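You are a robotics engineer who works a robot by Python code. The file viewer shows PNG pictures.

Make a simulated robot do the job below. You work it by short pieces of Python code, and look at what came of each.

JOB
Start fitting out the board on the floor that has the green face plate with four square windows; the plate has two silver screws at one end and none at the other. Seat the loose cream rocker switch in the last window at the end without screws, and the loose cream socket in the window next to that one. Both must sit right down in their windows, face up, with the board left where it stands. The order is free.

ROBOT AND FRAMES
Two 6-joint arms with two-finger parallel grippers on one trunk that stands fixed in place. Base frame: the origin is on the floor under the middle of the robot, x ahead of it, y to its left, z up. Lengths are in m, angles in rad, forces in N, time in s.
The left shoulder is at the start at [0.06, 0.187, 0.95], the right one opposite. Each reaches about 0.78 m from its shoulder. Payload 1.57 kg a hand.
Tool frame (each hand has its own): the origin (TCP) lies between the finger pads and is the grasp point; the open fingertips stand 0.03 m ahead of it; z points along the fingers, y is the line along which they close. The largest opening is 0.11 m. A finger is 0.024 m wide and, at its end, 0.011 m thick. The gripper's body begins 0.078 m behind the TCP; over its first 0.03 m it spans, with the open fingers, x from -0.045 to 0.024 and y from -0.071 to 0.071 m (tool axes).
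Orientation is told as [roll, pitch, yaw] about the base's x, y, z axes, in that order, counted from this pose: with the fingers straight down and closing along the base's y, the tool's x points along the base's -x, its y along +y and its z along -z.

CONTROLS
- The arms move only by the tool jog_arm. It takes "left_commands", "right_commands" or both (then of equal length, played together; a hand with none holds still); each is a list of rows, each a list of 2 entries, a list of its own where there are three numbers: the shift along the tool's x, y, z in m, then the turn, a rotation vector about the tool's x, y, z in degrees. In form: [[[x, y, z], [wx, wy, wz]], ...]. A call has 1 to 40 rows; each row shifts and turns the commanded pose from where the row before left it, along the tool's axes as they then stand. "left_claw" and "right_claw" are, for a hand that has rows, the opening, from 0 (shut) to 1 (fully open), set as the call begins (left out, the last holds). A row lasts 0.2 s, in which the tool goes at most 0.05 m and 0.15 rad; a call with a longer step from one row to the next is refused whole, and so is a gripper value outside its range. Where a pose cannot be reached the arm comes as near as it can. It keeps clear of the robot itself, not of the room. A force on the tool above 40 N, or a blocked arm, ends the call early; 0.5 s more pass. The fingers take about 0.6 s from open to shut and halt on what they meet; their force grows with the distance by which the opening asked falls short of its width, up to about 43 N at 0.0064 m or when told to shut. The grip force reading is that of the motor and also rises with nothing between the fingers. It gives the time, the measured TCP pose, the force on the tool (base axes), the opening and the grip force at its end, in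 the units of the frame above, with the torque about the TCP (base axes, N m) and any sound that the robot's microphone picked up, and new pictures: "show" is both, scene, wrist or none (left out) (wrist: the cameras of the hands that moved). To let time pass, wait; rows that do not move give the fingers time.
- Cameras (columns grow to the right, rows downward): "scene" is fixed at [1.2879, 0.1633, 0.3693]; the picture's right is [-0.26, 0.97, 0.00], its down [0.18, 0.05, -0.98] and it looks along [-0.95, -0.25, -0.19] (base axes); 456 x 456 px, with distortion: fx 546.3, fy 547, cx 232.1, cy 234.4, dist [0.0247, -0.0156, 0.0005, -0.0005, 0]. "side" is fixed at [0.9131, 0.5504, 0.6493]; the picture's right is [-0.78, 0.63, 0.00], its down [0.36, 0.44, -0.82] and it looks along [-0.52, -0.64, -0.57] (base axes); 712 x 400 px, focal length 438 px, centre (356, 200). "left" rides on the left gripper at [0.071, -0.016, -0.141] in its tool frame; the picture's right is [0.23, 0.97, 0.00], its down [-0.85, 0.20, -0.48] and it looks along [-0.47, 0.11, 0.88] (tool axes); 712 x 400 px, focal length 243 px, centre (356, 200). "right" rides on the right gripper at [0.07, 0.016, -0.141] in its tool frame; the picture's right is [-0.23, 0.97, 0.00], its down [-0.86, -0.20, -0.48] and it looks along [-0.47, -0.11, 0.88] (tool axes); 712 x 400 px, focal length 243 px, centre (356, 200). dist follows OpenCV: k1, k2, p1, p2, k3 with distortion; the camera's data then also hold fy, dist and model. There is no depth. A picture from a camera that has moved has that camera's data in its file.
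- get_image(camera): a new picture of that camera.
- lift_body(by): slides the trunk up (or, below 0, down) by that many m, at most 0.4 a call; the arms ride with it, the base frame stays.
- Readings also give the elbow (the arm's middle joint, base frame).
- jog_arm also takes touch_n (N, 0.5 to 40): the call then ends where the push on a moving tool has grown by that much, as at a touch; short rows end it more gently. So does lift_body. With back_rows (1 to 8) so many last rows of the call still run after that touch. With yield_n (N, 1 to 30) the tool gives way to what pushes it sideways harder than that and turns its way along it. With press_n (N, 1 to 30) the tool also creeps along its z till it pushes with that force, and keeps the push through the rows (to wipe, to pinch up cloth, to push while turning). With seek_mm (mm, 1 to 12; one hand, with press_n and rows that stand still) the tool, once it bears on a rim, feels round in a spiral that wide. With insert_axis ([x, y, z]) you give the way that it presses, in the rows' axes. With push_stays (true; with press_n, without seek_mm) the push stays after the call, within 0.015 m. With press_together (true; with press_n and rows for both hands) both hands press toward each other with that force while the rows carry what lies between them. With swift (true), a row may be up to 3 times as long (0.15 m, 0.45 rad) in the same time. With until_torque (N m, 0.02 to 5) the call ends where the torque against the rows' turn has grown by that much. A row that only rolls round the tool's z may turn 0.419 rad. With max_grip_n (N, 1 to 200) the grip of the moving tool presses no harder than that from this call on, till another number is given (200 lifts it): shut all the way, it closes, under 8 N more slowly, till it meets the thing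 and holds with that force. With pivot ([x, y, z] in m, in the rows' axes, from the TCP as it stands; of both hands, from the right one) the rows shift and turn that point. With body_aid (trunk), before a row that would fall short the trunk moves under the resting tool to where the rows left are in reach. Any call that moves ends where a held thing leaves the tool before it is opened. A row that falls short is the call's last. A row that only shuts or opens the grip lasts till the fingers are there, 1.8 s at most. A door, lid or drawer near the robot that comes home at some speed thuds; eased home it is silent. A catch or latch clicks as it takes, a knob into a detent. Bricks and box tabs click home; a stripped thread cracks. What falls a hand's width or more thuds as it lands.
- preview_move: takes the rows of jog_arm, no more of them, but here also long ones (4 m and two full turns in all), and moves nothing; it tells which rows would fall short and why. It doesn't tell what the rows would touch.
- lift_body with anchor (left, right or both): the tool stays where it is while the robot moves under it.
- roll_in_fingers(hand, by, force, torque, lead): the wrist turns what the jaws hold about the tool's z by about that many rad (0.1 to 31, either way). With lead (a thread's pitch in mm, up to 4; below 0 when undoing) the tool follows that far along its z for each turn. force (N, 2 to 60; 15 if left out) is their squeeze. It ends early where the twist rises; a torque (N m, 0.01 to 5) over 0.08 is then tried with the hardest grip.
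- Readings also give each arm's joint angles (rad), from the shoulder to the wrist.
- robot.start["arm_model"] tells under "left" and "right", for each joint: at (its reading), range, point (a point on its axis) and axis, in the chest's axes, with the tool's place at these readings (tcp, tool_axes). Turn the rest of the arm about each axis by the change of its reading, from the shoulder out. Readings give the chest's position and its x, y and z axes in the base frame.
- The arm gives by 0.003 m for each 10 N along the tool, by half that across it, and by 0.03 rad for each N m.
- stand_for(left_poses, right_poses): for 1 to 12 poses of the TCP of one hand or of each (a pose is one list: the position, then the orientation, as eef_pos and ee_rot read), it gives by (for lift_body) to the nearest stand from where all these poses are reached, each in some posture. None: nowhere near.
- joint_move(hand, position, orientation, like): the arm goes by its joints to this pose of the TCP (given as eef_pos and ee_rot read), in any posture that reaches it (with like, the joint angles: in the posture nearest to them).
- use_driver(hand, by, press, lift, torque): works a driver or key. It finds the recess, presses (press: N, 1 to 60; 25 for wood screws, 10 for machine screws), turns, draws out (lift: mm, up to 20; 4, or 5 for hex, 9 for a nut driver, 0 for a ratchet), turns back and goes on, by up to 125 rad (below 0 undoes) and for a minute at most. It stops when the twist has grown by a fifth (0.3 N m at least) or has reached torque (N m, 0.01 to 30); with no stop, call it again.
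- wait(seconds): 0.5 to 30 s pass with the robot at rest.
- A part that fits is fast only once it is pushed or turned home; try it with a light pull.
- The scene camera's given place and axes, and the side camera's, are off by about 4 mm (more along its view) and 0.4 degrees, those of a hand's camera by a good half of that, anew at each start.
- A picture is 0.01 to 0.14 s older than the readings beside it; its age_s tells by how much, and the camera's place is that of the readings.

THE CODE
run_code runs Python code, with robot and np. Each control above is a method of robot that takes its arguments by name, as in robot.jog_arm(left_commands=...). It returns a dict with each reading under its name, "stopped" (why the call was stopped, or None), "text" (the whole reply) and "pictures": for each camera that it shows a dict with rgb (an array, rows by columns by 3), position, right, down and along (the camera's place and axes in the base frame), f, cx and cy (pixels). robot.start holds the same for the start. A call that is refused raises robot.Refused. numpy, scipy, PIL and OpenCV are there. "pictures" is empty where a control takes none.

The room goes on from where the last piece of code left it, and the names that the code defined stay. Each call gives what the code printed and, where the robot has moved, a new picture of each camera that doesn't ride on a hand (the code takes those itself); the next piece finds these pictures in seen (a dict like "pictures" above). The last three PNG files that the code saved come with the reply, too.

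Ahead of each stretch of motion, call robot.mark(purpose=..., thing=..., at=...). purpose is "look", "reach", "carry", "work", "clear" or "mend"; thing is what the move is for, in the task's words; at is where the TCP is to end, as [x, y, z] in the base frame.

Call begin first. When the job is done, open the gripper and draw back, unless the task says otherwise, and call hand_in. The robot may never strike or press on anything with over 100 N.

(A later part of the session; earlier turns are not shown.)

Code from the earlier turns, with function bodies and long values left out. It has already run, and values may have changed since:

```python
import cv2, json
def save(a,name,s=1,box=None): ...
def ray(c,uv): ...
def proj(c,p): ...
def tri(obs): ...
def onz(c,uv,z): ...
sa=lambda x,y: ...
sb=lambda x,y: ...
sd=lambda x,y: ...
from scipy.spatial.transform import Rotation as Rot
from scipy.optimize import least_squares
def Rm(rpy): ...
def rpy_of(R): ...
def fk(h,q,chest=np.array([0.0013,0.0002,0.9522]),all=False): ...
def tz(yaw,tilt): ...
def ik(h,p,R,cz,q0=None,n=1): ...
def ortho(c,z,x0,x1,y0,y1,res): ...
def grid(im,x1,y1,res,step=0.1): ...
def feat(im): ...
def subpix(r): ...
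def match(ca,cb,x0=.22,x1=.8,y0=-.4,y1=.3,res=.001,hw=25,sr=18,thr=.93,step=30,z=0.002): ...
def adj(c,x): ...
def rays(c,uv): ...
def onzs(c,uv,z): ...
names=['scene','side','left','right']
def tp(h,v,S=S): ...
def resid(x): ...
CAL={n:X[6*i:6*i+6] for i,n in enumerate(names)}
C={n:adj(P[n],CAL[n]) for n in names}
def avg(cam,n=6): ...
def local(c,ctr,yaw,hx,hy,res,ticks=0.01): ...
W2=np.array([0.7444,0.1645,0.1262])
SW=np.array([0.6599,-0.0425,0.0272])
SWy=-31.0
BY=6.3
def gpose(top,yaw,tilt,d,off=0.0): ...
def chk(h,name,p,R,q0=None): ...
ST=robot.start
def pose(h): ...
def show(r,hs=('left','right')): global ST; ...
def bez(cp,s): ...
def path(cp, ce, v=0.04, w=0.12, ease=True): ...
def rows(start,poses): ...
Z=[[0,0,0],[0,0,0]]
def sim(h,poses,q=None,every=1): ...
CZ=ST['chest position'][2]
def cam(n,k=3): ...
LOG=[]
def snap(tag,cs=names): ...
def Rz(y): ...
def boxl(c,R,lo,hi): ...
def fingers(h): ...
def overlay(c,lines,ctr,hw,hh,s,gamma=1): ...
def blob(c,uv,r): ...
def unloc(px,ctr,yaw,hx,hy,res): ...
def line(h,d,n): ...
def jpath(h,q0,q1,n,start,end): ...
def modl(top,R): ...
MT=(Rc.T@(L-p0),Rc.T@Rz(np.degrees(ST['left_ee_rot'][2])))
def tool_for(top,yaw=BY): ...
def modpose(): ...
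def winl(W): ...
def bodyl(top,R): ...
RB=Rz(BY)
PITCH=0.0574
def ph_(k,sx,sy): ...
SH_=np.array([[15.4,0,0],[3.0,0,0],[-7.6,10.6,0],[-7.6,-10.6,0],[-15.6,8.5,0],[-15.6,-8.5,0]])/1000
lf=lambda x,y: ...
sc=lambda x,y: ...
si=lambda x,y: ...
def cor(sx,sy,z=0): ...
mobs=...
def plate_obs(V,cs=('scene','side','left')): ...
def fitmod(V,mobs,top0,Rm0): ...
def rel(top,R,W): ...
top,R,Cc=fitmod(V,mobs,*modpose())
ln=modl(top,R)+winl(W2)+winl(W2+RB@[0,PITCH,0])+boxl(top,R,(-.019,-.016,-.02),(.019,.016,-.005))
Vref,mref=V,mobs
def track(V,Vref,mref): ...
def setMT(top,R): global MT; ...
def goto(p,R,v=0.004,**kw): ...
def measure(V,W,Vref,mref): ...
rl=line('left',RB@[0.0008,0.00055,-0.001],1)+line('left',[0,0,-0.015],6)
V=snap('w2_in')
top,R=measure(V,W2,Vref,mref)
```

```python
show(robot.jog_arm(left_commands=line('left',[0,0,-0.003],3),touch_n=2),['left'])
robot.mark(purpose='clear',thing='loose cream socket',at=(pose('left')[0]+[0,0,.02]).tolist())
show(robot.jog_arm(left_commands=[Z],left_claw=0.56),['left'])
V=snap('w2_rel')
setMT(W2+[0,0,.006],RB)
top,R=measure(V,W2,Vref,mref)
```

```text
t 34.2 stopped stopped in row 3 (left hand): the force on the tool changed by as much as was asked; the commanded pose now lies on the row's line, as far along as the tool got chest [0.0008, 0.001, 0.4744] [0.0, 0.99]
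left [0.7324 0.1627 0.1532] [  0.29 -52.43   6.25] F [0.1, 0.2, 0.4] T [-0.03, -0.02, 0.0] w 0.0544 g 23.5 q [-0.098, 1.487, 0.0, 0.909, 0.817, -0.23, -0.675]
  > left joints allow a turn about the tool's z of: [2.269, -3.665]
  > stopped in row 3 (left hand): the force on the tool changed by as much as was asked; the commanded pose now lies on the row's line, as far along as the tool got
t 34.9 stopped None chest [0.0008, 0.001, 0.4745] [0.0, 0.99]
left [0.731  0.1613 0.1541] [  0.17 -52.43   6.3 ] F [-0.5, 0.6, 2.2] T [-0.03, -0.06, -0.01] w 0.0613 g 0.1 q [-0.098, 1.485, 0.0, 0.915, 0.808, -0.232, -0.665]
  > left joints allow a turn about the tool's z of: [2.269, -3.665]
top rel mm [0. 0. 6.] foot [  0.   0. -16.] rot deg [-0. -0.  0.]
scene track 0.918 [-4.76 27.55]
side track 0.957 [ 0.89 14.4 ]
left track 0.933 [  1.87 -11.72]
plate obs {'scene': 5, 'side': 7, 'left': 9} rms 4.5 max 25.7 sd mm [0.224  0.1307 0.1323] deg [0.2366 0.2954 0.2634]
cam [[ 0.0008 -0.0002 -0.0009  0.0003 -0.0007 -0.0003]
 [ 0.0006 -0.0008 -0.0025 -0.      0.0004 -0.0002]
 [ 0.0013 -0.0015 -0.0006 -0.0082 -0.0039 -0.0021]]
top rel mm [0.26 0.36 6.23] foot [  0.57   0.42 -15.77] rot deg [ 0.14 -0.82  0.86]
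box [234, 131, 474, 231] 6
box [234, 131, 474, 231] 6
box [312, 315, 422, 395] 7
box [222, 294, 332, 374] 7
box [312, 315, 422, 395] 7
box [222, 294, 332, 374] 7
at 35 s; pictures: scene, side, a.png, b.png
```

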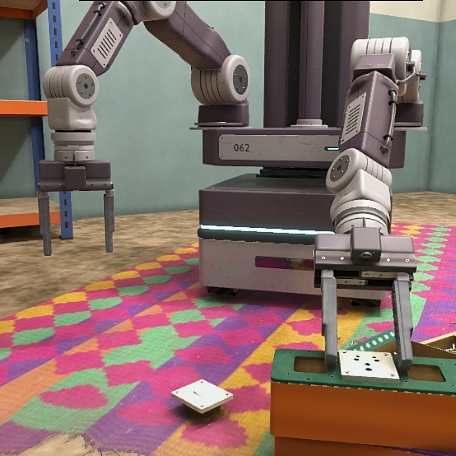

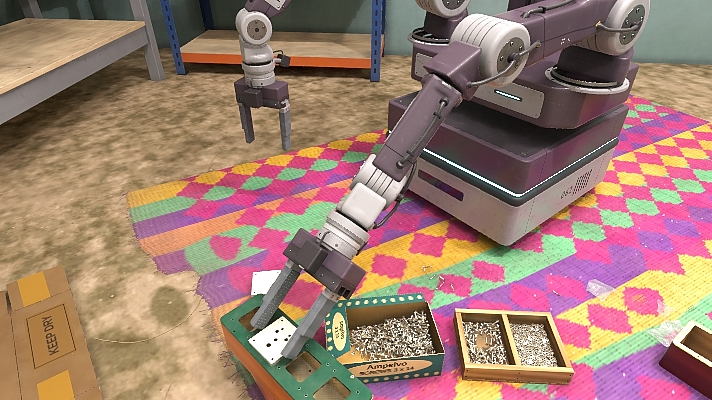

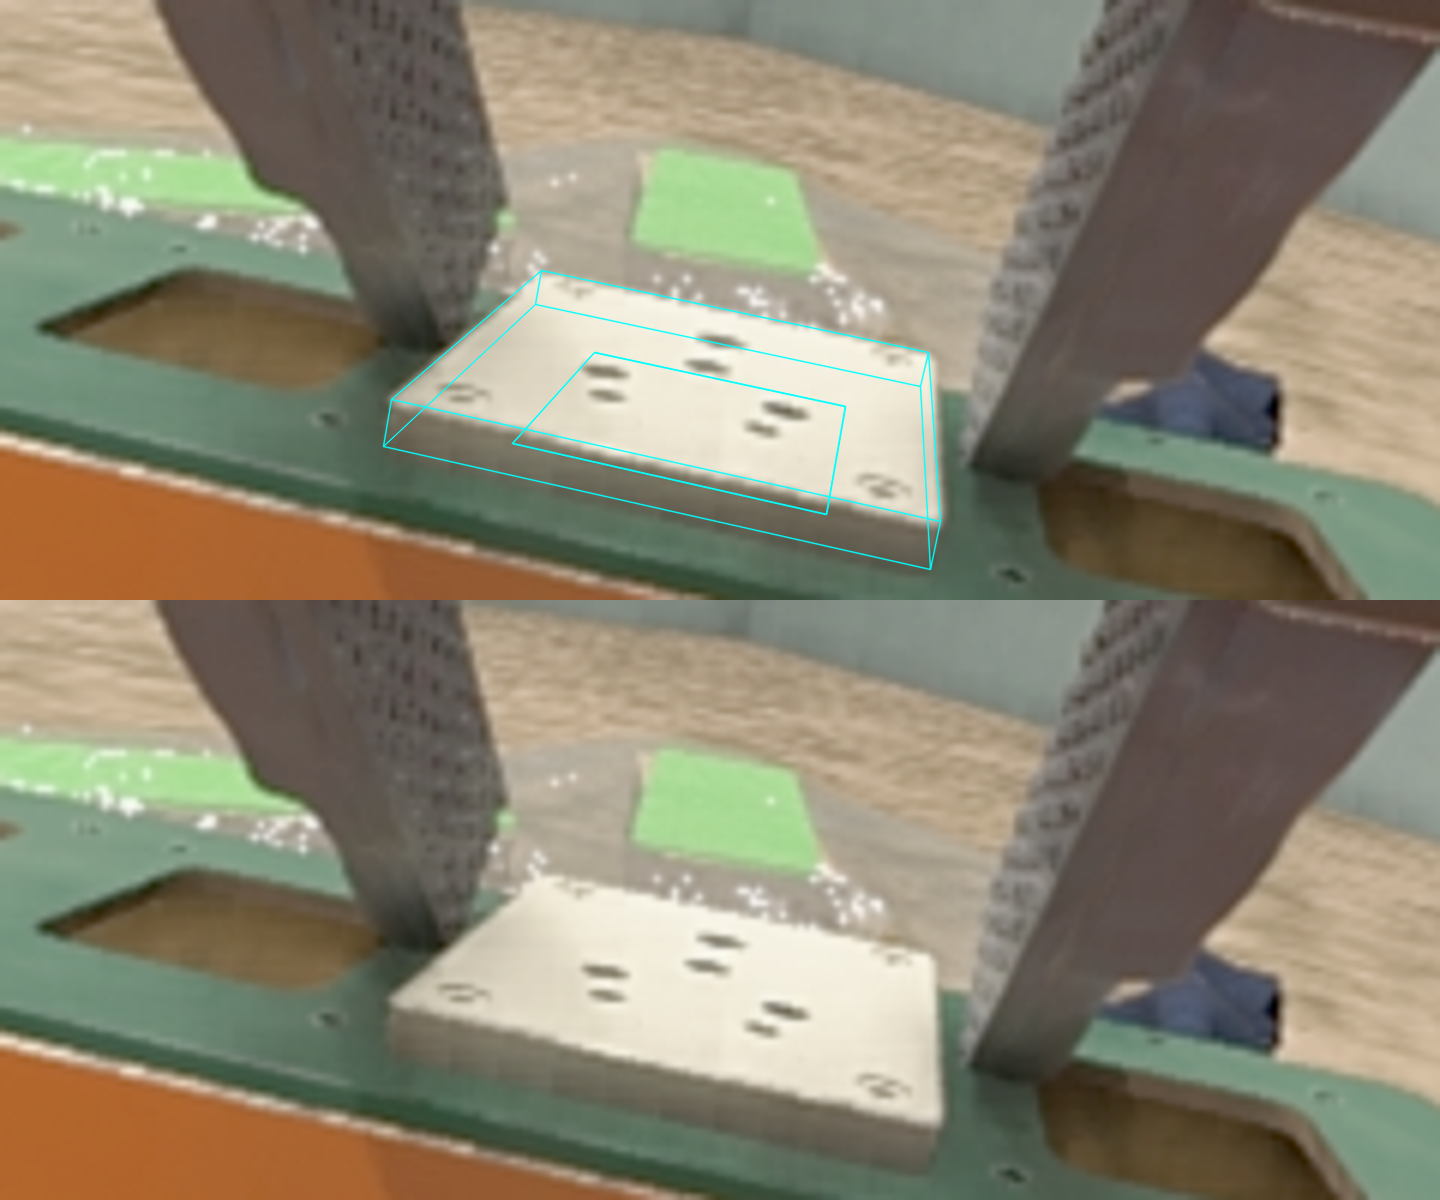

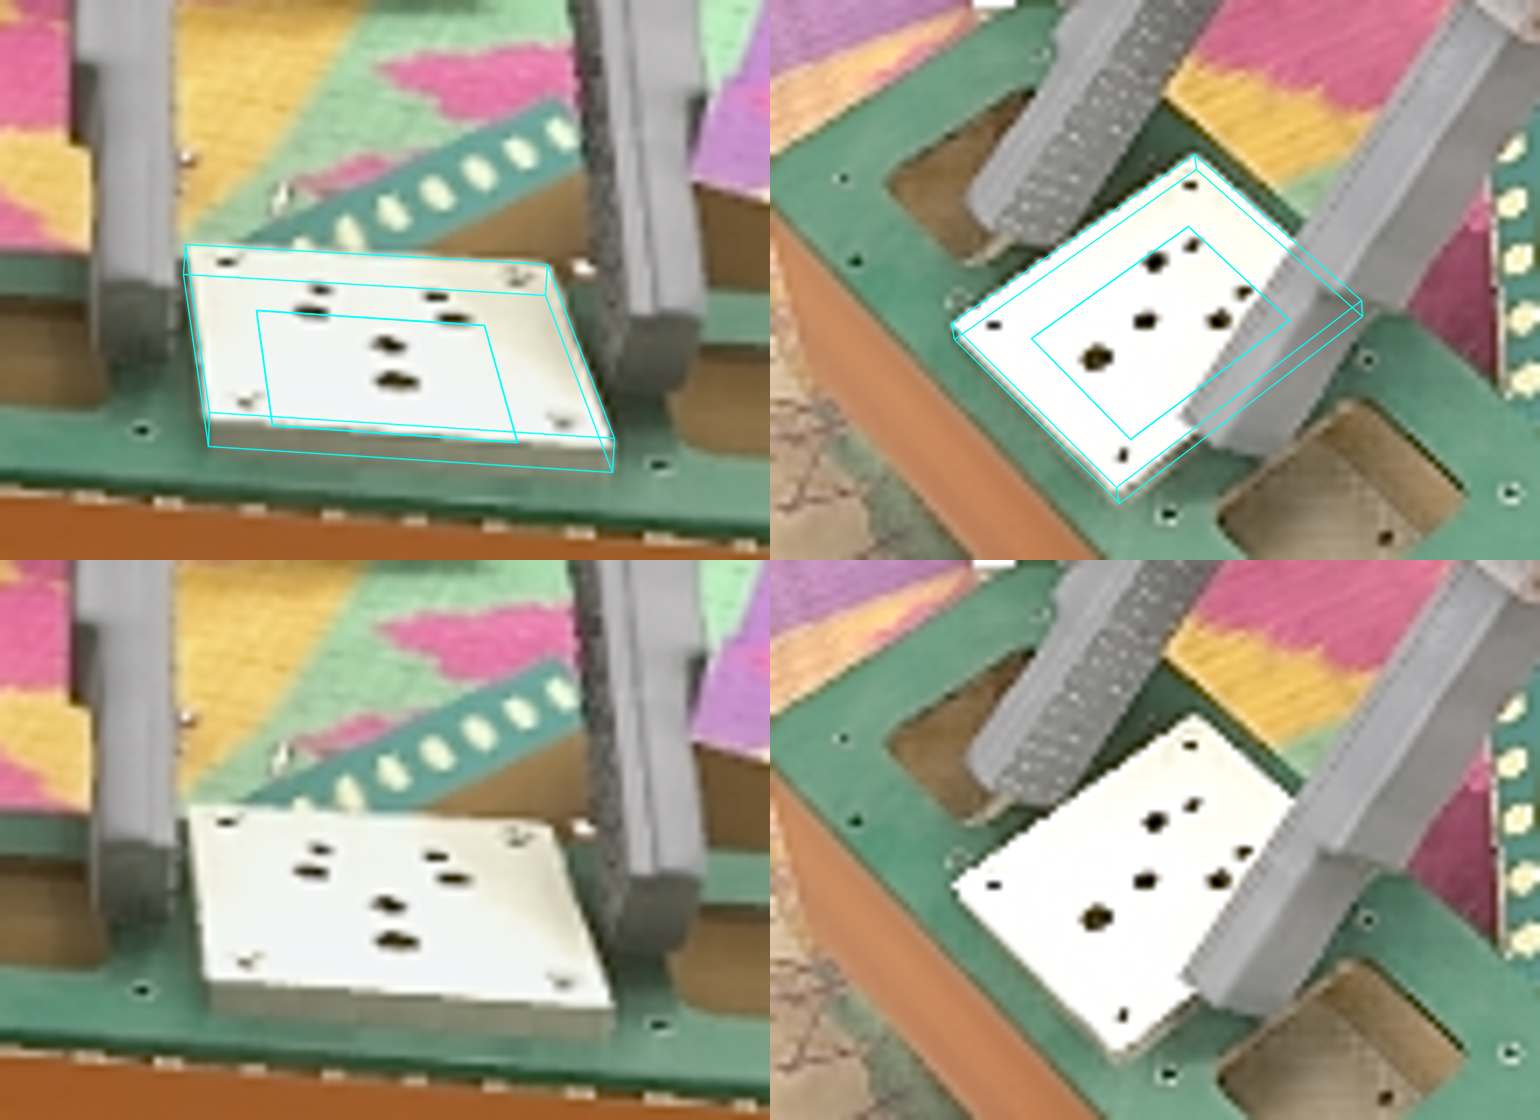

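```python
cl=adj([l for l in LOG if l[0]=='L_hover'][0][2]['left'],CAL['left'])
print('flap',tri([(C['side'],(328,301.5)),(cl,(688,269))]),tri([(C['side'],(422,293)),(C['scene'],sb(812,53))]))
save(np.hstack([local(V[n],SW,SWy,.04,.04,.0002) for n in ['scene','side','right']]),'a.png')
for L2 in [(0.56,-0.05),(0.57,-0.02),(0.58,-0.02),(0.57,-0.04),(0.55,-0.08)]:
    for a in (-65,-70,-75):
        o=[]
        for y,t,q0 in ((a,46,[-.15,1.6,0,1,-1.4,-.7,.6]),(a+45,50,[-.5,1.5,0,1.4,0,-.7,0]),(a+90,53,[-.78,1.7,0,.8,1.7,-.8,-.9])):
            q,e=ik('left',*gpose(L2+(.0272,),y,t,.013),CZ,q0);o.append((q[[3,4,5]].round(2).tolist(),round(float(e),4)))
        print(L2,a,o)
```

```text
flap (array([0.6187, 0.1098, 0.0745]), [np.float64(0.00035240328427473867), np.float64(0.00035240328427468435)]) (array([0.4775, 0.197 , 0.0741]), [np.float64(0.00023129870230705738), np.float64(0.00023129870230701428)])
(0.56, -0.05) -65 [([1.05, -1.49, -0.64], 0.0), ([1.44, 0.17, -0.73], 0.0), ([0.6, 1.81, -0.89], 0.0)]
(0.56, -0.05) -70 [([0.92, -1.68, -0.69], 0.0), ([1.45, 0.01, -0.74], 0.0), ([0.83, 1.61, -0.81], 0.0)]
(0.56, -0.05) -75 [([0.76, -1.87, -0.77], 0.0), ([1.44, -0.14, -0.73], 0.0), ([0.98, 1.42, -0.77], 0.0)]
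(0.57, -0.02) -65 [([0.99, -1.6, -0.67], 0.0), ([1.46, 0.07, -0.75], 0.0), ([0.8, 1.66, -0.84], 0.0)]
(0.57, -0.02) -70 [([0.85, -1.78, -0.74], 0.0), ([1.46, -0.09, -0.75], 0.0), ([0.96, 1.47, -0.78], 0.0)]
(0.57, -0.02) -75 [([0.66, -1.96, -0.83], 0.0), ([1.45, -0.24, -0.74], 0.0), ([1.08, 1.28, -0.76], 0.0)]
(0.58, -0.02) -65 [([0.9, -1.67, -0.68], 0.0), ([1.41, 0.06, -0.71], 0.0), ([0.7, 1.7, -0.83], 0.0)]
(0.58, -0.02) -70 [([0.73, -1.86, -0.76], 0.0), ([1.41, -0.1, -0.71], 0.0), ([0.89, 1.5, -0.77], 0.0)]
(0.58, -0.02) -75 [([0.44, -2.06, -0.89], 0.0), ([1.4, -0.26, -0.7], 0.0), ([1.03, 1.3, -0.74], 0.0)]
(0.57, -0.04) -65 [([0.97, -1.57, -0.65], 0.0), ([1.42, 0.13, -0.71], 0.0), ([0.6, 1.79, -0.87], 0.0)]
(0.57, -0.04) -70 [([0.83, -1.77, -0.72], 0.0), ([1.42, -0.03, -0.71], 0.0), ([0.83, 1.59, -0.8], 0.0)]
(0.57, -0.04) -75 [([0.63, -1.95, -0.81], 0.0), ([1.41, -0.19, -0.71], 0.0), ([0.98, 1.39, -0.75], 0.0)]
(0.55, -0.08) -65 [([1.08, -1.39, -0.61], 0.0), ([1.4, 0.28, -0.71], 0.0), ([0.34, 1.95, -0.96], 0.0038)]
(0.55, -0.08) -70 [([0.96, -1.59, -0.66], 0.0), ([1.42, 0.12, -0.71], 0.0), ([0.63, 1.77, -0.86], 0.0)]
(0.55, -0.08) -75 [([0.82, -1.78, -0.72], 0.0), ([1.42, -0.04, -0.71], 0.0), ([0.84, 1.57, -0.79], 0.0)]
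at 35 s; pictures: a.png
```

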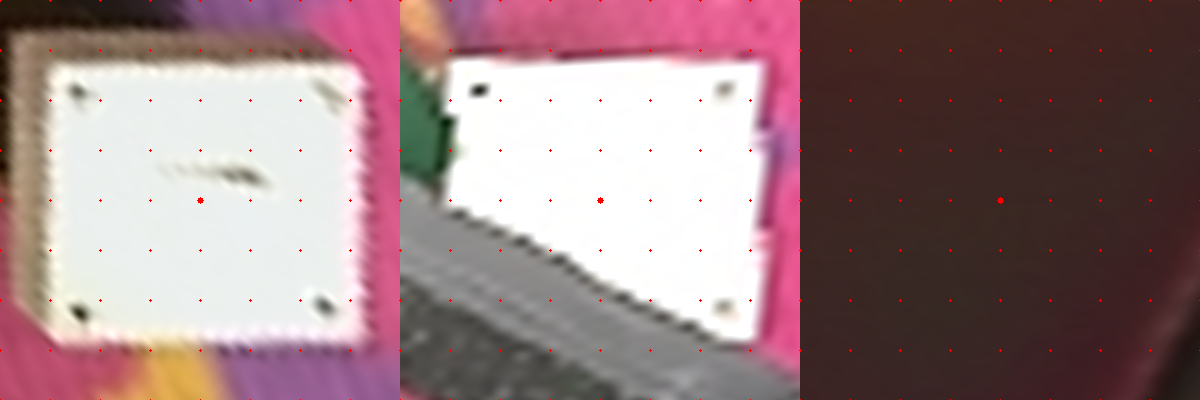

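```python
# rough obstacle boxes: centre, yaw, half sizes, top
OB={'board':((0.741,0.193),BY,(0.042,0.128),0.133),'low':((0.735,0.20),-2,(0.045,0.13),0.064),'box':((0.585,0.205),-32,(0.095,0.06),0.08)}
def handpts(p,R,w,mod=None):
    pts=[(x,s*y,z) for x in(-.012,.012) for s in(1,-1) for y in(w/2,w/2+.015) for z in(.03,0,-.04,-.078)]
    pts+=[(.026,y,z) for y in np.linspace(-.071,.071,5) for z in(-.078,-.11,-.14)]
    pts+=[(.071+a,-.016+b,-.15+c) for a in(0,.03) for b in(-.025,.025) for c in(-.02,.02)]
    pts=[np.array(t) for t in pts]
    if mod: pts+=[mod[0]+mod[1]@np.array([a,b,-.027]) for a in(-.031,.031) for b in(-.031,.031)]
    return p+np.array(pts)@R.T
def clear(poses,w,mod=None):
    for k,(c,y,hs,top) in OB.items():
        o=[]
        for p,R in poses:
            q=(handpts(p,R,w,mod)-[c[0],c[1],0])@Rz(y)
            d=np.c_[abs(q[:,:2])-hs,q[:,2]-top];o.append(int(1000*(np.linalg.norm(np.maximum(d,0),axis=1)+np.minimum(d.max(1),0)).min()))
        print(k,o)
T1=47
SW=np.array([0.6594,-0.0429,0.0275])
pg,Rg=gpose(SW,SWy,T1,.014)
ph=pg+[-0.008,0.005,0.03]
p0,Rc=pose('left');p1=p0+[-0.004,0,0.022]
PB=path([p1,p1+[-0.06,-0.10,.02],ph+[0,-0.01,.11],ph],[rpy_of(Rc)]*2+[rpy_of(Rg)]*2,v=0.035)
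sim('left',PB);clear(PB,.088);clear([(pg,Rg)],.088)
print(robot.preview_move(left_commands=line('left',p1-p0,2)+rows((p1,Rc),PB+[(pg,Rg)]))['text'])
```

```text
0 [0.722 0.152 0.178] [-0.12  1.37  0.    1.08  0.74 -0.27 -0.58] dq 0.16 
1 [0.711 0.134 0.181] [-0.16  1.33  0.    1.15  0.71 -0.31 -0.53] dq 0.08 
2 [0.696 0.105 0.183] [-0.21  1.29  0.    1.25  0.64 -0.34 -0.45] dq 0.09 
3 [0.683 0.076 0.184] [-0.24  1.26  0.    1.31  0.52 -0.36 -0.35] dq 0.12 
4 [0.67  0.046 0.18 ] [-0.27  1.25  0.    1.35  0.35 -0.35 -0.23] dq 0.17 
5 [0.66  0.02  0.172] [-0.29  1.26  0.    1.36  0.14 -0.34 -0.09] dq 0.21 
6 [ 0.651 -0.002  0.158] [-0.3   1.29  0.    1.33 -0.1  -0.33  0.06] dq 0.24 
7 [ 0.645 -0.021  0.135] [-0.3   1.36  0.    1.25 -0.36 -0.32  0.24] dq 0.26 
8 [ 0.641 -0.031  0.105] [-0.3   1.47  0.    1.13 -0.55 -0.32  0.38] dq 0.20 
9 [ 0.64  -0.032  0.083] [-0.29  1.55  0.    1.04 -0.62 -0.31  0.43] dq 0.09 
10 [ 0.64  -0.031  0.073] [-0.29  1.59  0.    1.   -0.65 -0.31  0.45] dq 0.05 
board [16, 19, 22, 23, 24, 25, 26, 44, 56, 58, 57]
low [85, 88, 91, 91, 87, 79, 69, 62, 59, 54, 52]
box [78, 77, 82, 85, 87, 88, 89, 87, 72, 56, 49]
board [58]
low [54]
box [42]
every row is in reach
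at 35 s; pictures: scene, side
```

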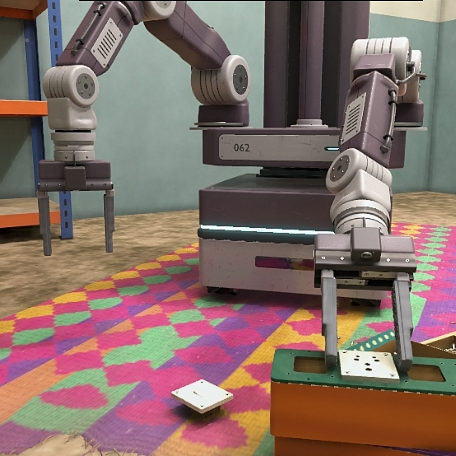

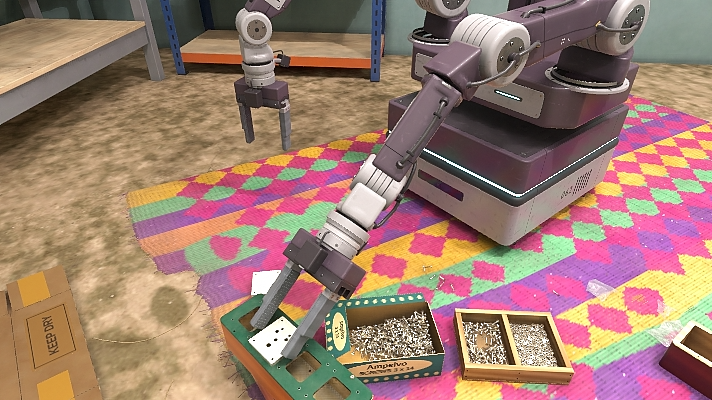

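```python
show(robot.jog_arm(left_commands=line('left',p1-p0,2)),['left'])
robot.mark(purpose='reach',thing='loose cream rocker switch',at=pg.tolist())
show(robot.jog_arm(left_commands=rows((p1,Rc),PB),left_claw=0.8),['left']);print(ph)
V=snap('sw_hover')
ln=fingers('left')+modl(SW,Rz(SWy+90))
save(overlay(V['left'],ln,SW,130,70,5,.7)[::-1,::-1].copy(),'a.png')
save(np.hstack([overlay(V[n],ln,SW+[0,0,.02],55,55,7) for n in ['scene','side']]),'b.png')
save(np.vstack([local(V[n],W2,6.3,.04,.1,.0002) for n in ['scene','side']]),'c.png')
```

```text
t 35.6 stopped None chest [0.0008, 0.001, 0.4744] [0.0, 0.99]
left [0.7261 0.1625 0.1748] [  0.29 -52.43   6.25] F [-0.3, 0.3, -0.1] T [-0.02, 0.06, 0.0] w 0.0613 g 0.0 q [-0.098, 1.393, 0.0, 1.031, 0.738, -0.251, -0.595]
  > left joints allow a turn about the tool's z of: [2.443, -3.665]
t 38.1 stopped None chest [0.0008, 0.0009, 0.4744] [0.0, 0.99]
left [ 0.6387 -0.0294  0.0728] [  0.11 -46.81 -31.23] F [0.2, -0.8, 0.3] T [0.02, 0.01, -0.02] w 0.0885 g 0.0 q [-0.284, 1.587, 0.0, 1.004, -0.654, -0.311, 0.45]
  > left joints allow a turn about the tool's z of: [3.491, -2.443]
[ 0.6403 -0.0312  0.0727]
box [225, 79, 485, 219] 5
box [147, 324, 257, 434] 7
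box [210, 220, 320, 330] 7
at 38 s; pictures: scene, side, a.png, b.png, c.png
```

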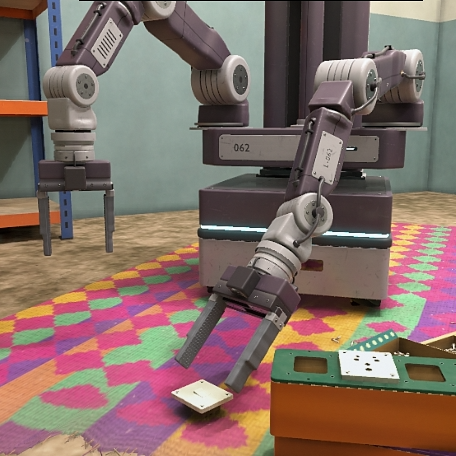

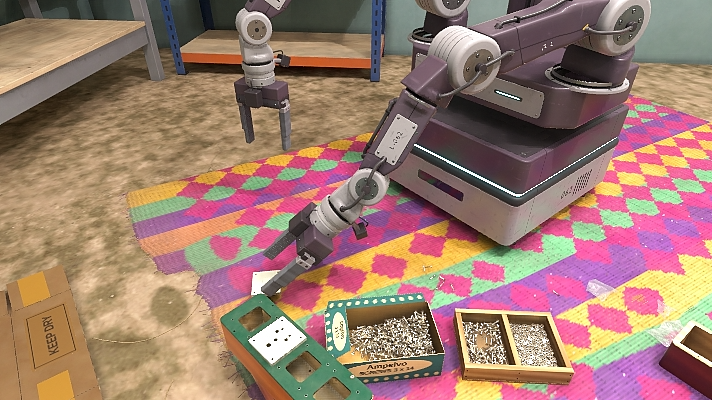

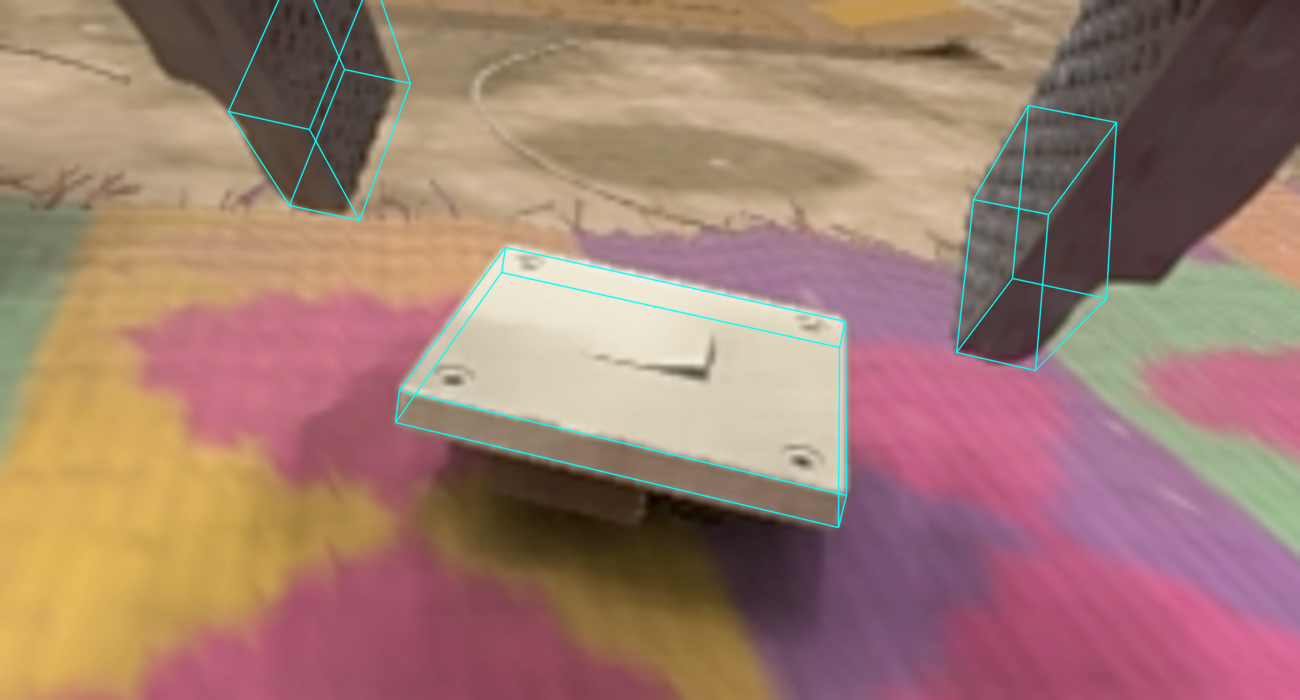

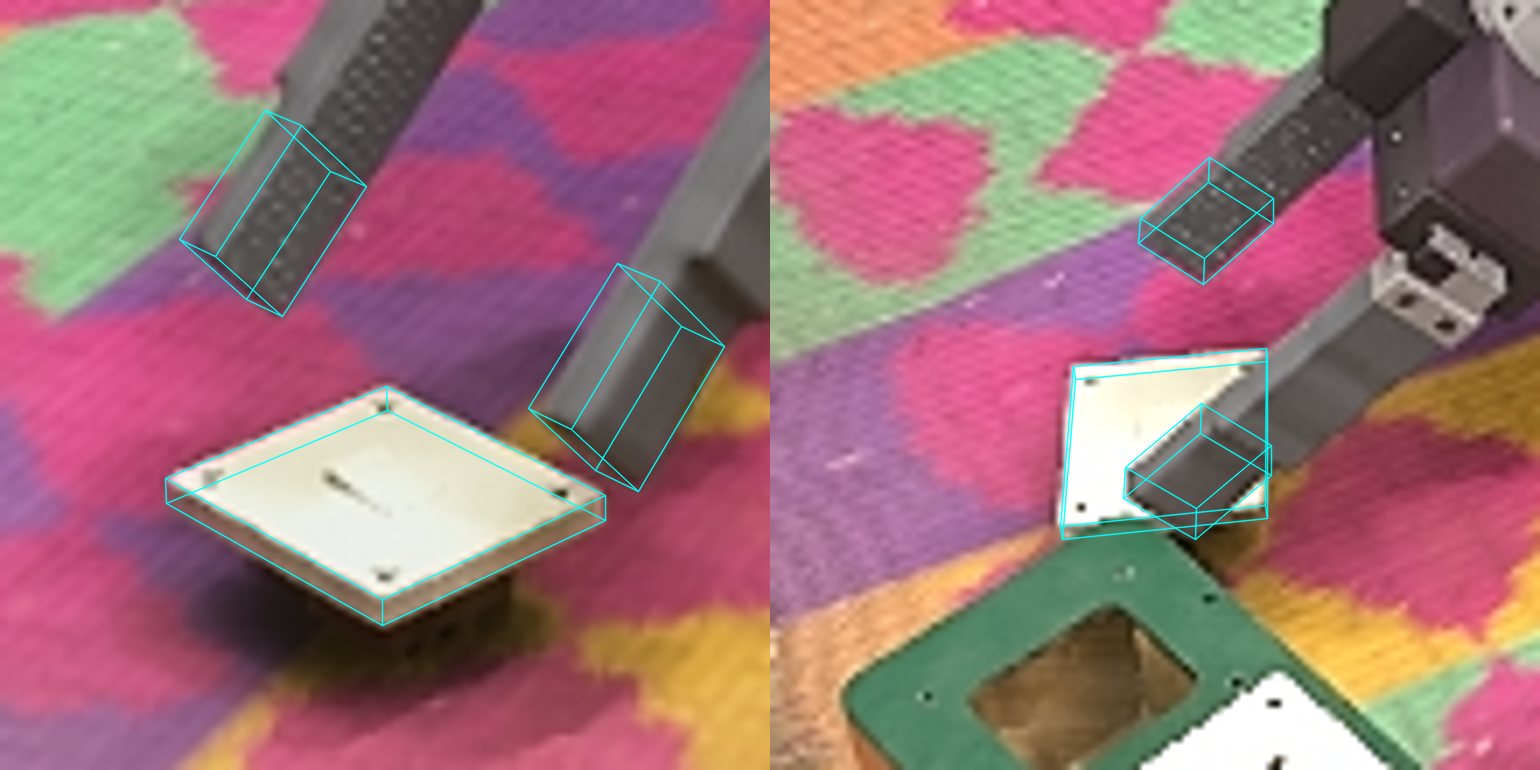

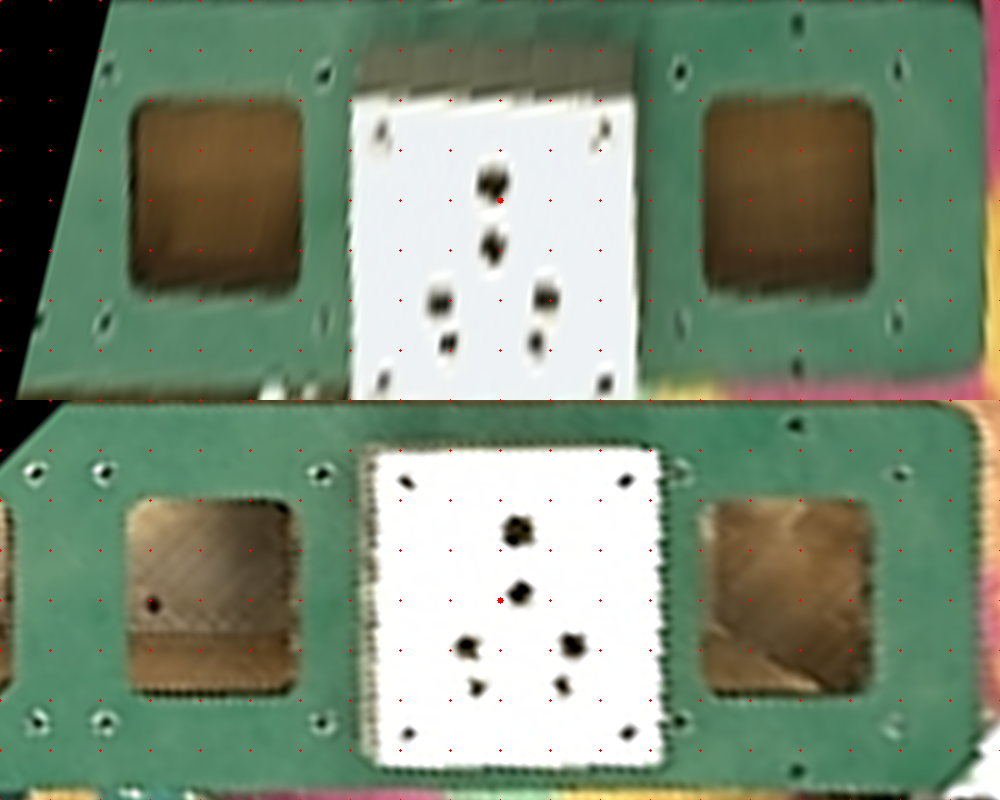

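```python
W2=W2+RB@[0.0002,-0.0005,0];W1=W2+RB@[0,-PITCH,0]
p0,Rc=pose('left')
show(robot.jog_arm(left_commands=rows(pose('left'),path([p0,pg],[rpy_of(Rc),rpy_of(Rg)],v=0.018))),['left']);print(pg)
Vp=snap('sw_pre')
# make sure that it has not moved before closing
o=local(Vp['left'],SW,SWy,.06,.06,.001,0).astype(int);m=o.min(-1)>150
n,lab,stt,cen=cv2.connectedComponentsWithStats(m.astype(np.uint8));k=1+stt[1:,4].argmax();print(stt[k],cen[k])
save(overlay(Vp['left'],fingers('left')+modl(SW,Rz(SWy+90)),SW,130,60,5,.7)[::-1,::-1].copy(),'c.png')
assert np.abs(cen[k]-60).max()<9
show(robot.jog_arm(left_commands=[Z],left_claw=0),['left'])
assert 0.058<ST['left_width']<0.064
L2=np.array([0.56,-0.05,0.0275]);A2=-70
pl,Rl=gpose(L2,A2,T1,.014)
PB=path([pg,pg+[0,0,.03],pl+[0,0,.03],pl+[0,0,.004]],[rpy_of(Rg)]*2+[rpy_of(Rl)]*2,v=0.03,w=0.11)
sim('left',PB);clear(PB,.062)
rl=rows((pg,Rg),PB);pv=robot.preview_move(left_commands=rl)['text'];assert 'every row' in pv,pv
robot.mark(purpose='carry',thing='loose cream rocker switch',at=pl.tolist())
show(robot.jog_arm(left_commands=rl),['left']);print(pl)
V=snap('sw_turned')
ln=fingers('left')+modl(L2+[0,0,.004],Rz(A2+90))
save(overlay(V['left'],ln,L2,130,60,5,.7)[::-1,::-1].copy(),'a.png')
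save(np.hstack([overlay(V[n],ln,L2+[0,0,.01],55,55,7) for n in ['scene','side']]),'b.png')
```

```text
t 39.3 stopped None chest [0.0008, 0.0009, 0.4745] [0.0, 0.99]
left [ 0.6491 -0.0362  0.0422] [  0.06 -46.7  -31.11] F [0.9, -0.7, 0.7] T [0.0, -0.02, -0.04] w 0.0885 g 0.0 q [-0.293, 1.768, 0.0, 0.698, -0.974, -0.22, 0.787]
  > left joints allow a turn about the tool's z of: [3.84, -2.269]
[ 0.6483 -0.0362  0.0427]
[  30   30   62   58 3156] [59.8394 56.9027]
box [224, 119, 484, 239] 5
t 40.8 stopped None chest [0.0008, 0.0009, 0.4744] [0.0, 0.99]
left [ 0.6488 -0.0359  0.0417] [  0.06 -47.04 -31.23] F [0.2, 0.1, 0.0] T [0.01, -0.01, 0.01] w 0.0611 g 24.5 q [-0.291, 1.768, 0.0, 0.703, -0.942, -0.227, 0.756]
  > left joints allow a turn about the tool's z of: [3.84, -2.269]
0 [ 0.646 -0.036  0.051] [-0.29  1.71  0.    0.8  -0.87 -0.26  0.66] dq 0.10 
1 [ 0.636 -0.036  0.058] [-0.27  1.66  0.    0.9  -0.92 -0.33  0.65] dq 0.10 
2 [ 0.623 -0.037  0.063] [-0.24  1.62  0.    0.98 -1.04 -0.41  0.66] dq 0.12 
3 [ 0.609 -0.037  0.065] [-0.21  1.59  0.    1.03 -1.17 -0.48  0.68] dq 0.13 
4 [ 0.595 -0.037  0.066] [-0.19  1.59  0.    1.05 -1.29 -0.54  0.69] dq 0.13 
5 [ 0.582 -0.037  0.064] [-0.17  1.59  0.    1.05 -1.42 -0.6   0.71] dq 0.12 
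6 [ 0.568 -0.038  0.06 ] [-0.15  1.61  0.    1.02 -1.54 -0.65  0.73] dq 0.12 
7 [ 0.559 -0.038  0.054] [-0.14  1.64  0.    0.98 -1.62 -0.69  0.75] dq 0.08 
8 [ 0.556 -0.038  0.047] [-0.13  1.67  0.    0.93 -1.66 -0.71  0.77] dq 0.05 
board [72, 78, 87, 97, 104, 108, 112, 115, 116]
low [68, 72, 78, 82, 86, 88, 91, 92, 91]
box [42, 43, 45, 48, 50, 53, 48, 40, 36]
t 43.1 stopped None chest [0.0008, 0.0009, 0.4744] [0.0, 0.99]
left [ 0.5566 -0.0364  0.047 ] [ -0.17 -46.7  -70.02] F [-0.2, -0.2, -0.3] T [0.01, -0.02, 0.0] w 0.0611 g 24.5 q [-0.133, 1.677, 0.0, 0.916, -1.676, -0.709, 0.789]
  > left joints allow a turn about the tool's z of: [3.665, -2.094]
[ 0.5556 -0.0378  0.0427]
box [225, 116, 485, 236] 5
box [163, 301, 273, 411] 7
box [252, 200, 362, 310] 7
at 43 s; pictures: scene, side, c.png, a.png, b.png
```

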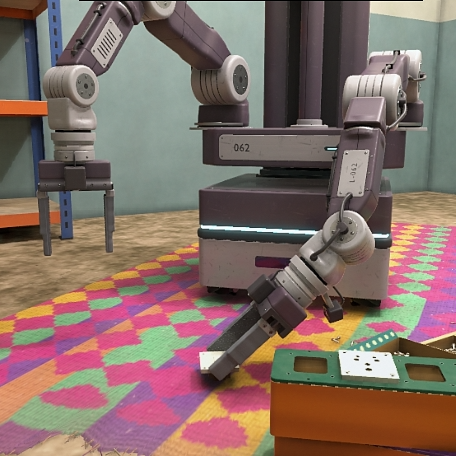

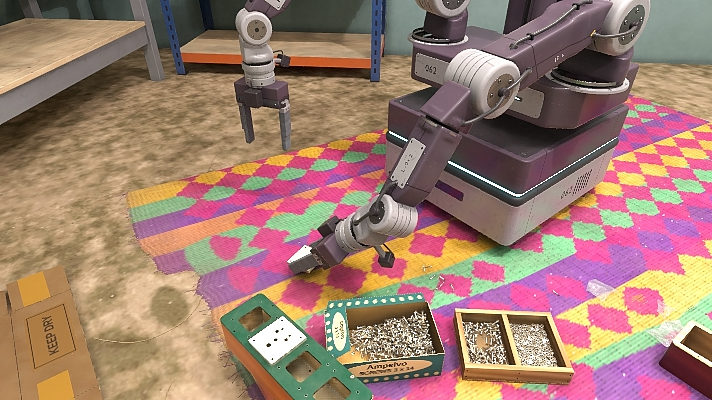

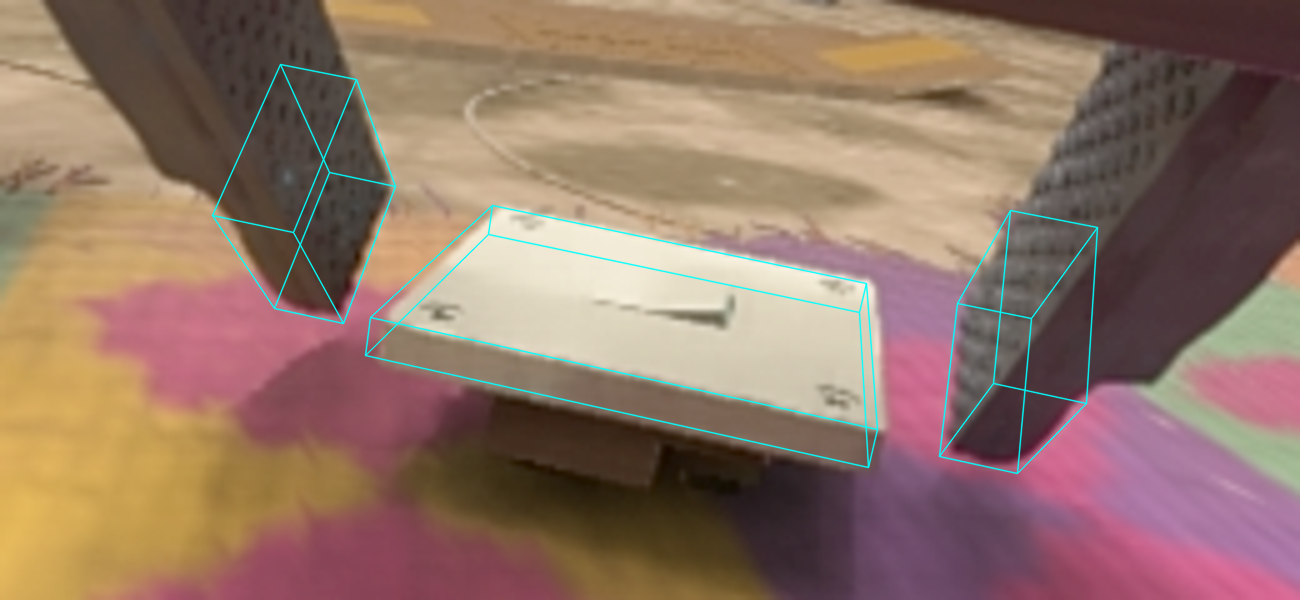

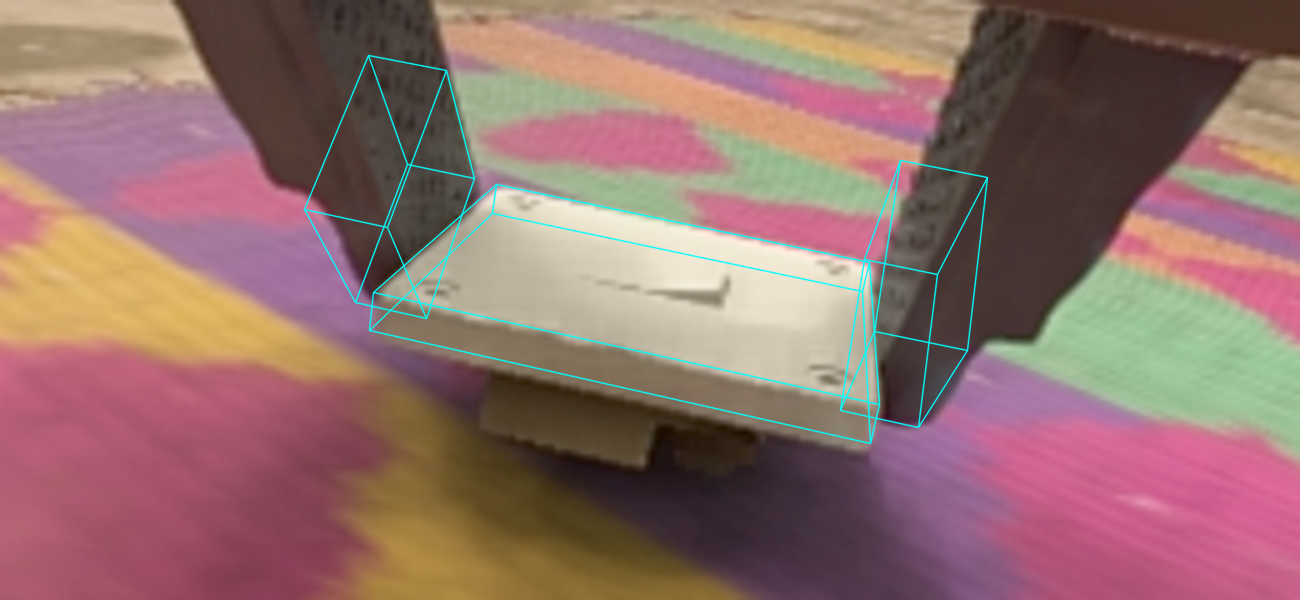

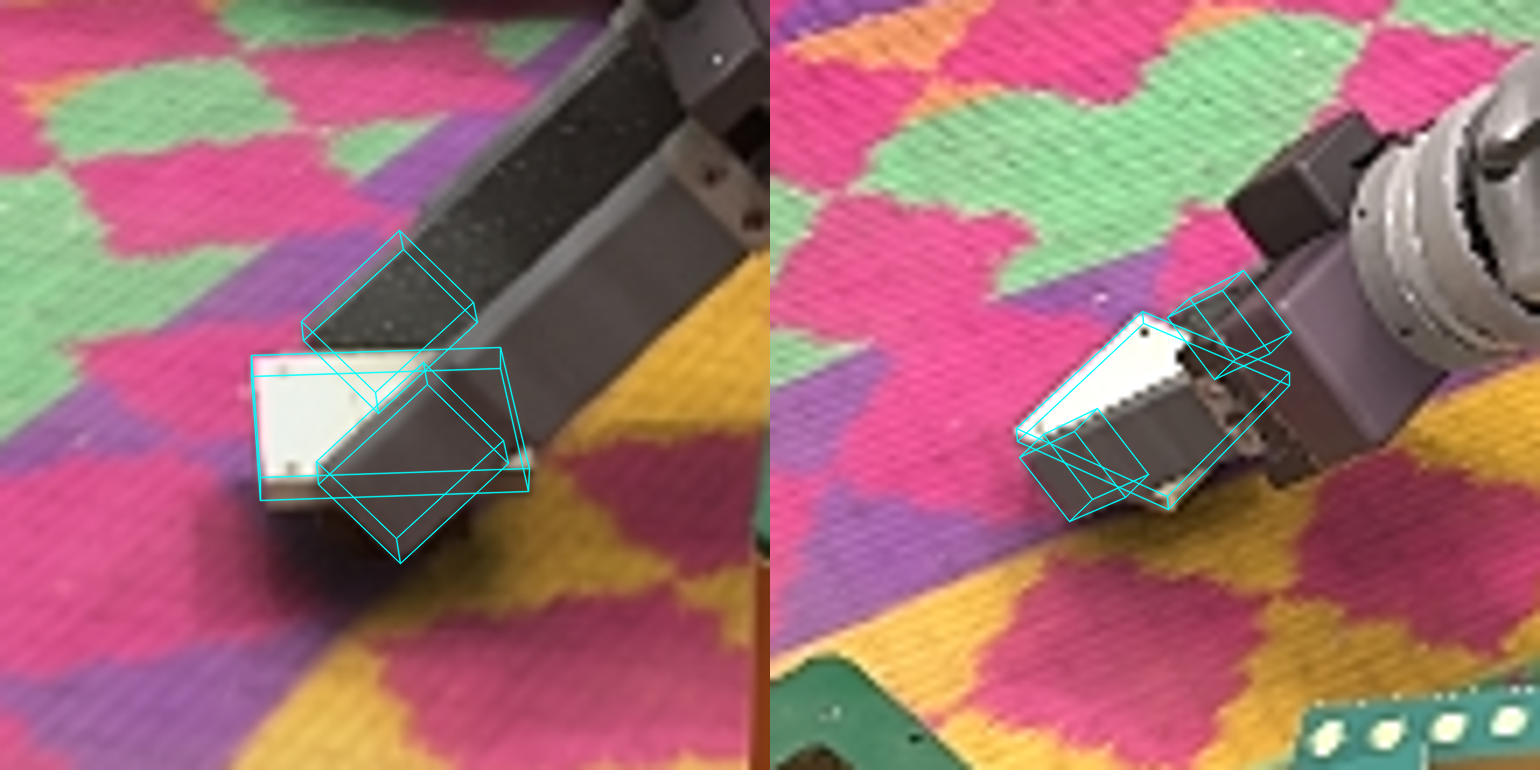

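```python
DG2=0.010;T2=53
pg2,Rg2=gpose(L2+[0.0005,0.0005,0],A2+90,T2,DG2)
n=14;k=np.arange(n);sp=np.minimum(1,np.minimum(k+1,n-k)/3.);u=np.cumsum(sp)/sp.sum()
PS=[gpose(L2+np.array([0.0005,0.0005,0])*s,A2+90*s,T1+(T2-T1)*s,.014+(DG2-.014)*s) for s in u]
sim('left',PS,every=2);clear(PS,.11)
show(robot.jog_arm(left_commands=line('left',[0,0,-0.0042],3),touch_n=2.5),['left'])
robot.mark(purpose='reach',thing='loose cream rocker switch',at=pg2.tolist())
show(robot.jog_arm(left_commands=[Z],left_claw=1.0),['left'])
rl=rows((pl,Rl),PS);pv=robot.preview_move(left_commands=rl)['text'];assert 'every row' in pv,pv
V=snap('sw_down')
ln=fingers('left')+modl(L2,Rz(A2+90))
save(overlay(V['left'],ln,L2,130,60,5,.7)[::-1,::-1].copy(),'c.png')
show(robot.jog_arm(left_commands=rl),['left']);print(pg2)
V=snap('sw_pre2')
ln=fingers('left')+modl(L2,Rz(A2+90))
save(overlay(V['left'],ln,L2,130,60,6,.6)[::-1,::-1].copy(),'a.png')
save(np.vstack([np.hstack([overlay(V[n],ln,L2+[0,0,.01],50,40,8) for n in ['scene','side']]),np.hstack([local(V[n],L2,A2+90,.04,.04,.0002) for n in names])]),'b.png')
```

```text
0 [ 0.555 -0.038  0.043] [-0.14  1.66  0.    0.98 -1.57 -0.68  0.71] dq 0.11 
2 [ 0.553 -0.039  0.043] [-0.2   1.59  0.    1.23 -1.04 -0.63  0.38] dq 0.32 
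4 [ 0.55  -0.041  0.044] [-0.31  1.56  0.    1.4  -0.47 -0.68  0.11] dq 0.27 
6 [ 0.548 -0.044  0.044] [-0.45  1.55  0.    1.45  0.01 -0.74 -0.  ] dq 0.24 
8 [ 0.547 -0.047  0.044] [-0.59  1.57  0.    1.4   0.49 -0.73 -0.1 ] dq 0.24 
10 [ 0.546 -0.051  0.045] [-0.71  1.62  0.    1.22  1.03 -0.72 -0.33] dq 0.28 
12 [ 0.547 -0.054  0.045] [-0.78  1.72  0.    0.94  1.51 -0.79 -0.63] dq 0.19 
13 [ 0.547 -0.054  0.045] [-0.79  1.75  0.    0.86  1.6  -0.81 -0.7 ] dq 0.09 
board [114, 117, 119, 118, 117, 118, 121, 125, 131, 139, 147, 156, 162, 164]
low [93, 97, 102, 104, 103, 102, 103, 106, 111, 117, 124, 133, 139, 142]
box [42, 54, 62, 72, 84, 97, 100, 98, 98, 99, 102, 107, 110, 112]
t 44.1 stopped None chest [0.0008, 0.0009, 0.4745] [0.0, 0.99]
left [ 0.5561 -0.0383  0.043 ] [ -0.11 -46.81 -70.07] F [-0.9, 0.0, 0.3] T [-0.04, -0.01, -0.04] w 0.0611 g 24.3 q [-0.134, 1.695, 0.0, 0.894, -1.679, -0.709, 0.798]
  > left joints allow a turn about the tool's z of: [3.665, -2.094]
t 44.9 stopped None chest [0.0008, 0.0009, 0.4744] [0.0, 0.99]
left [ 0.5564 -0.0383  0.0422] [ -0.29 -46.81 -69.9 ] F [-0.1, -0.4, -0.5] T [0.0, -0.02, -0.05] w 0.1104 g 0.1 q [-0.134, 1.698, 0.0, 0.89, -1.682, -0.709, 0.801]
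  > left joints allow a turn about the tool's z of: [3.665, -2.094]
box [224, 121, 484, 241] 5
t 48.1 stopped None chest [0.0007, 0.0008, 0.4744] [0.0, 0.99]
left [ 0.5471 -0.0548  0.0454] [  0.23 -52.88  19.48] F [0.6, 1.1, -0.1] T [-0.02, 0.03, -0.03] w 0.1104 g 0.1 q [-0.791, 1.752, 0.0, 0.845, 1.604, -0.808, -0.709]
  > left joints allow a turn about the tool's z of: [2.269, -3.665]
[ 0.5468 -0.0545  0.0451]
box [225, 114, 485, 234] 6
box [168, 316, 268, 396] 8
box [257, 215, 357, 295] 8
at 48 s; pictures: scene, side, c.png, a.png, b.png
```

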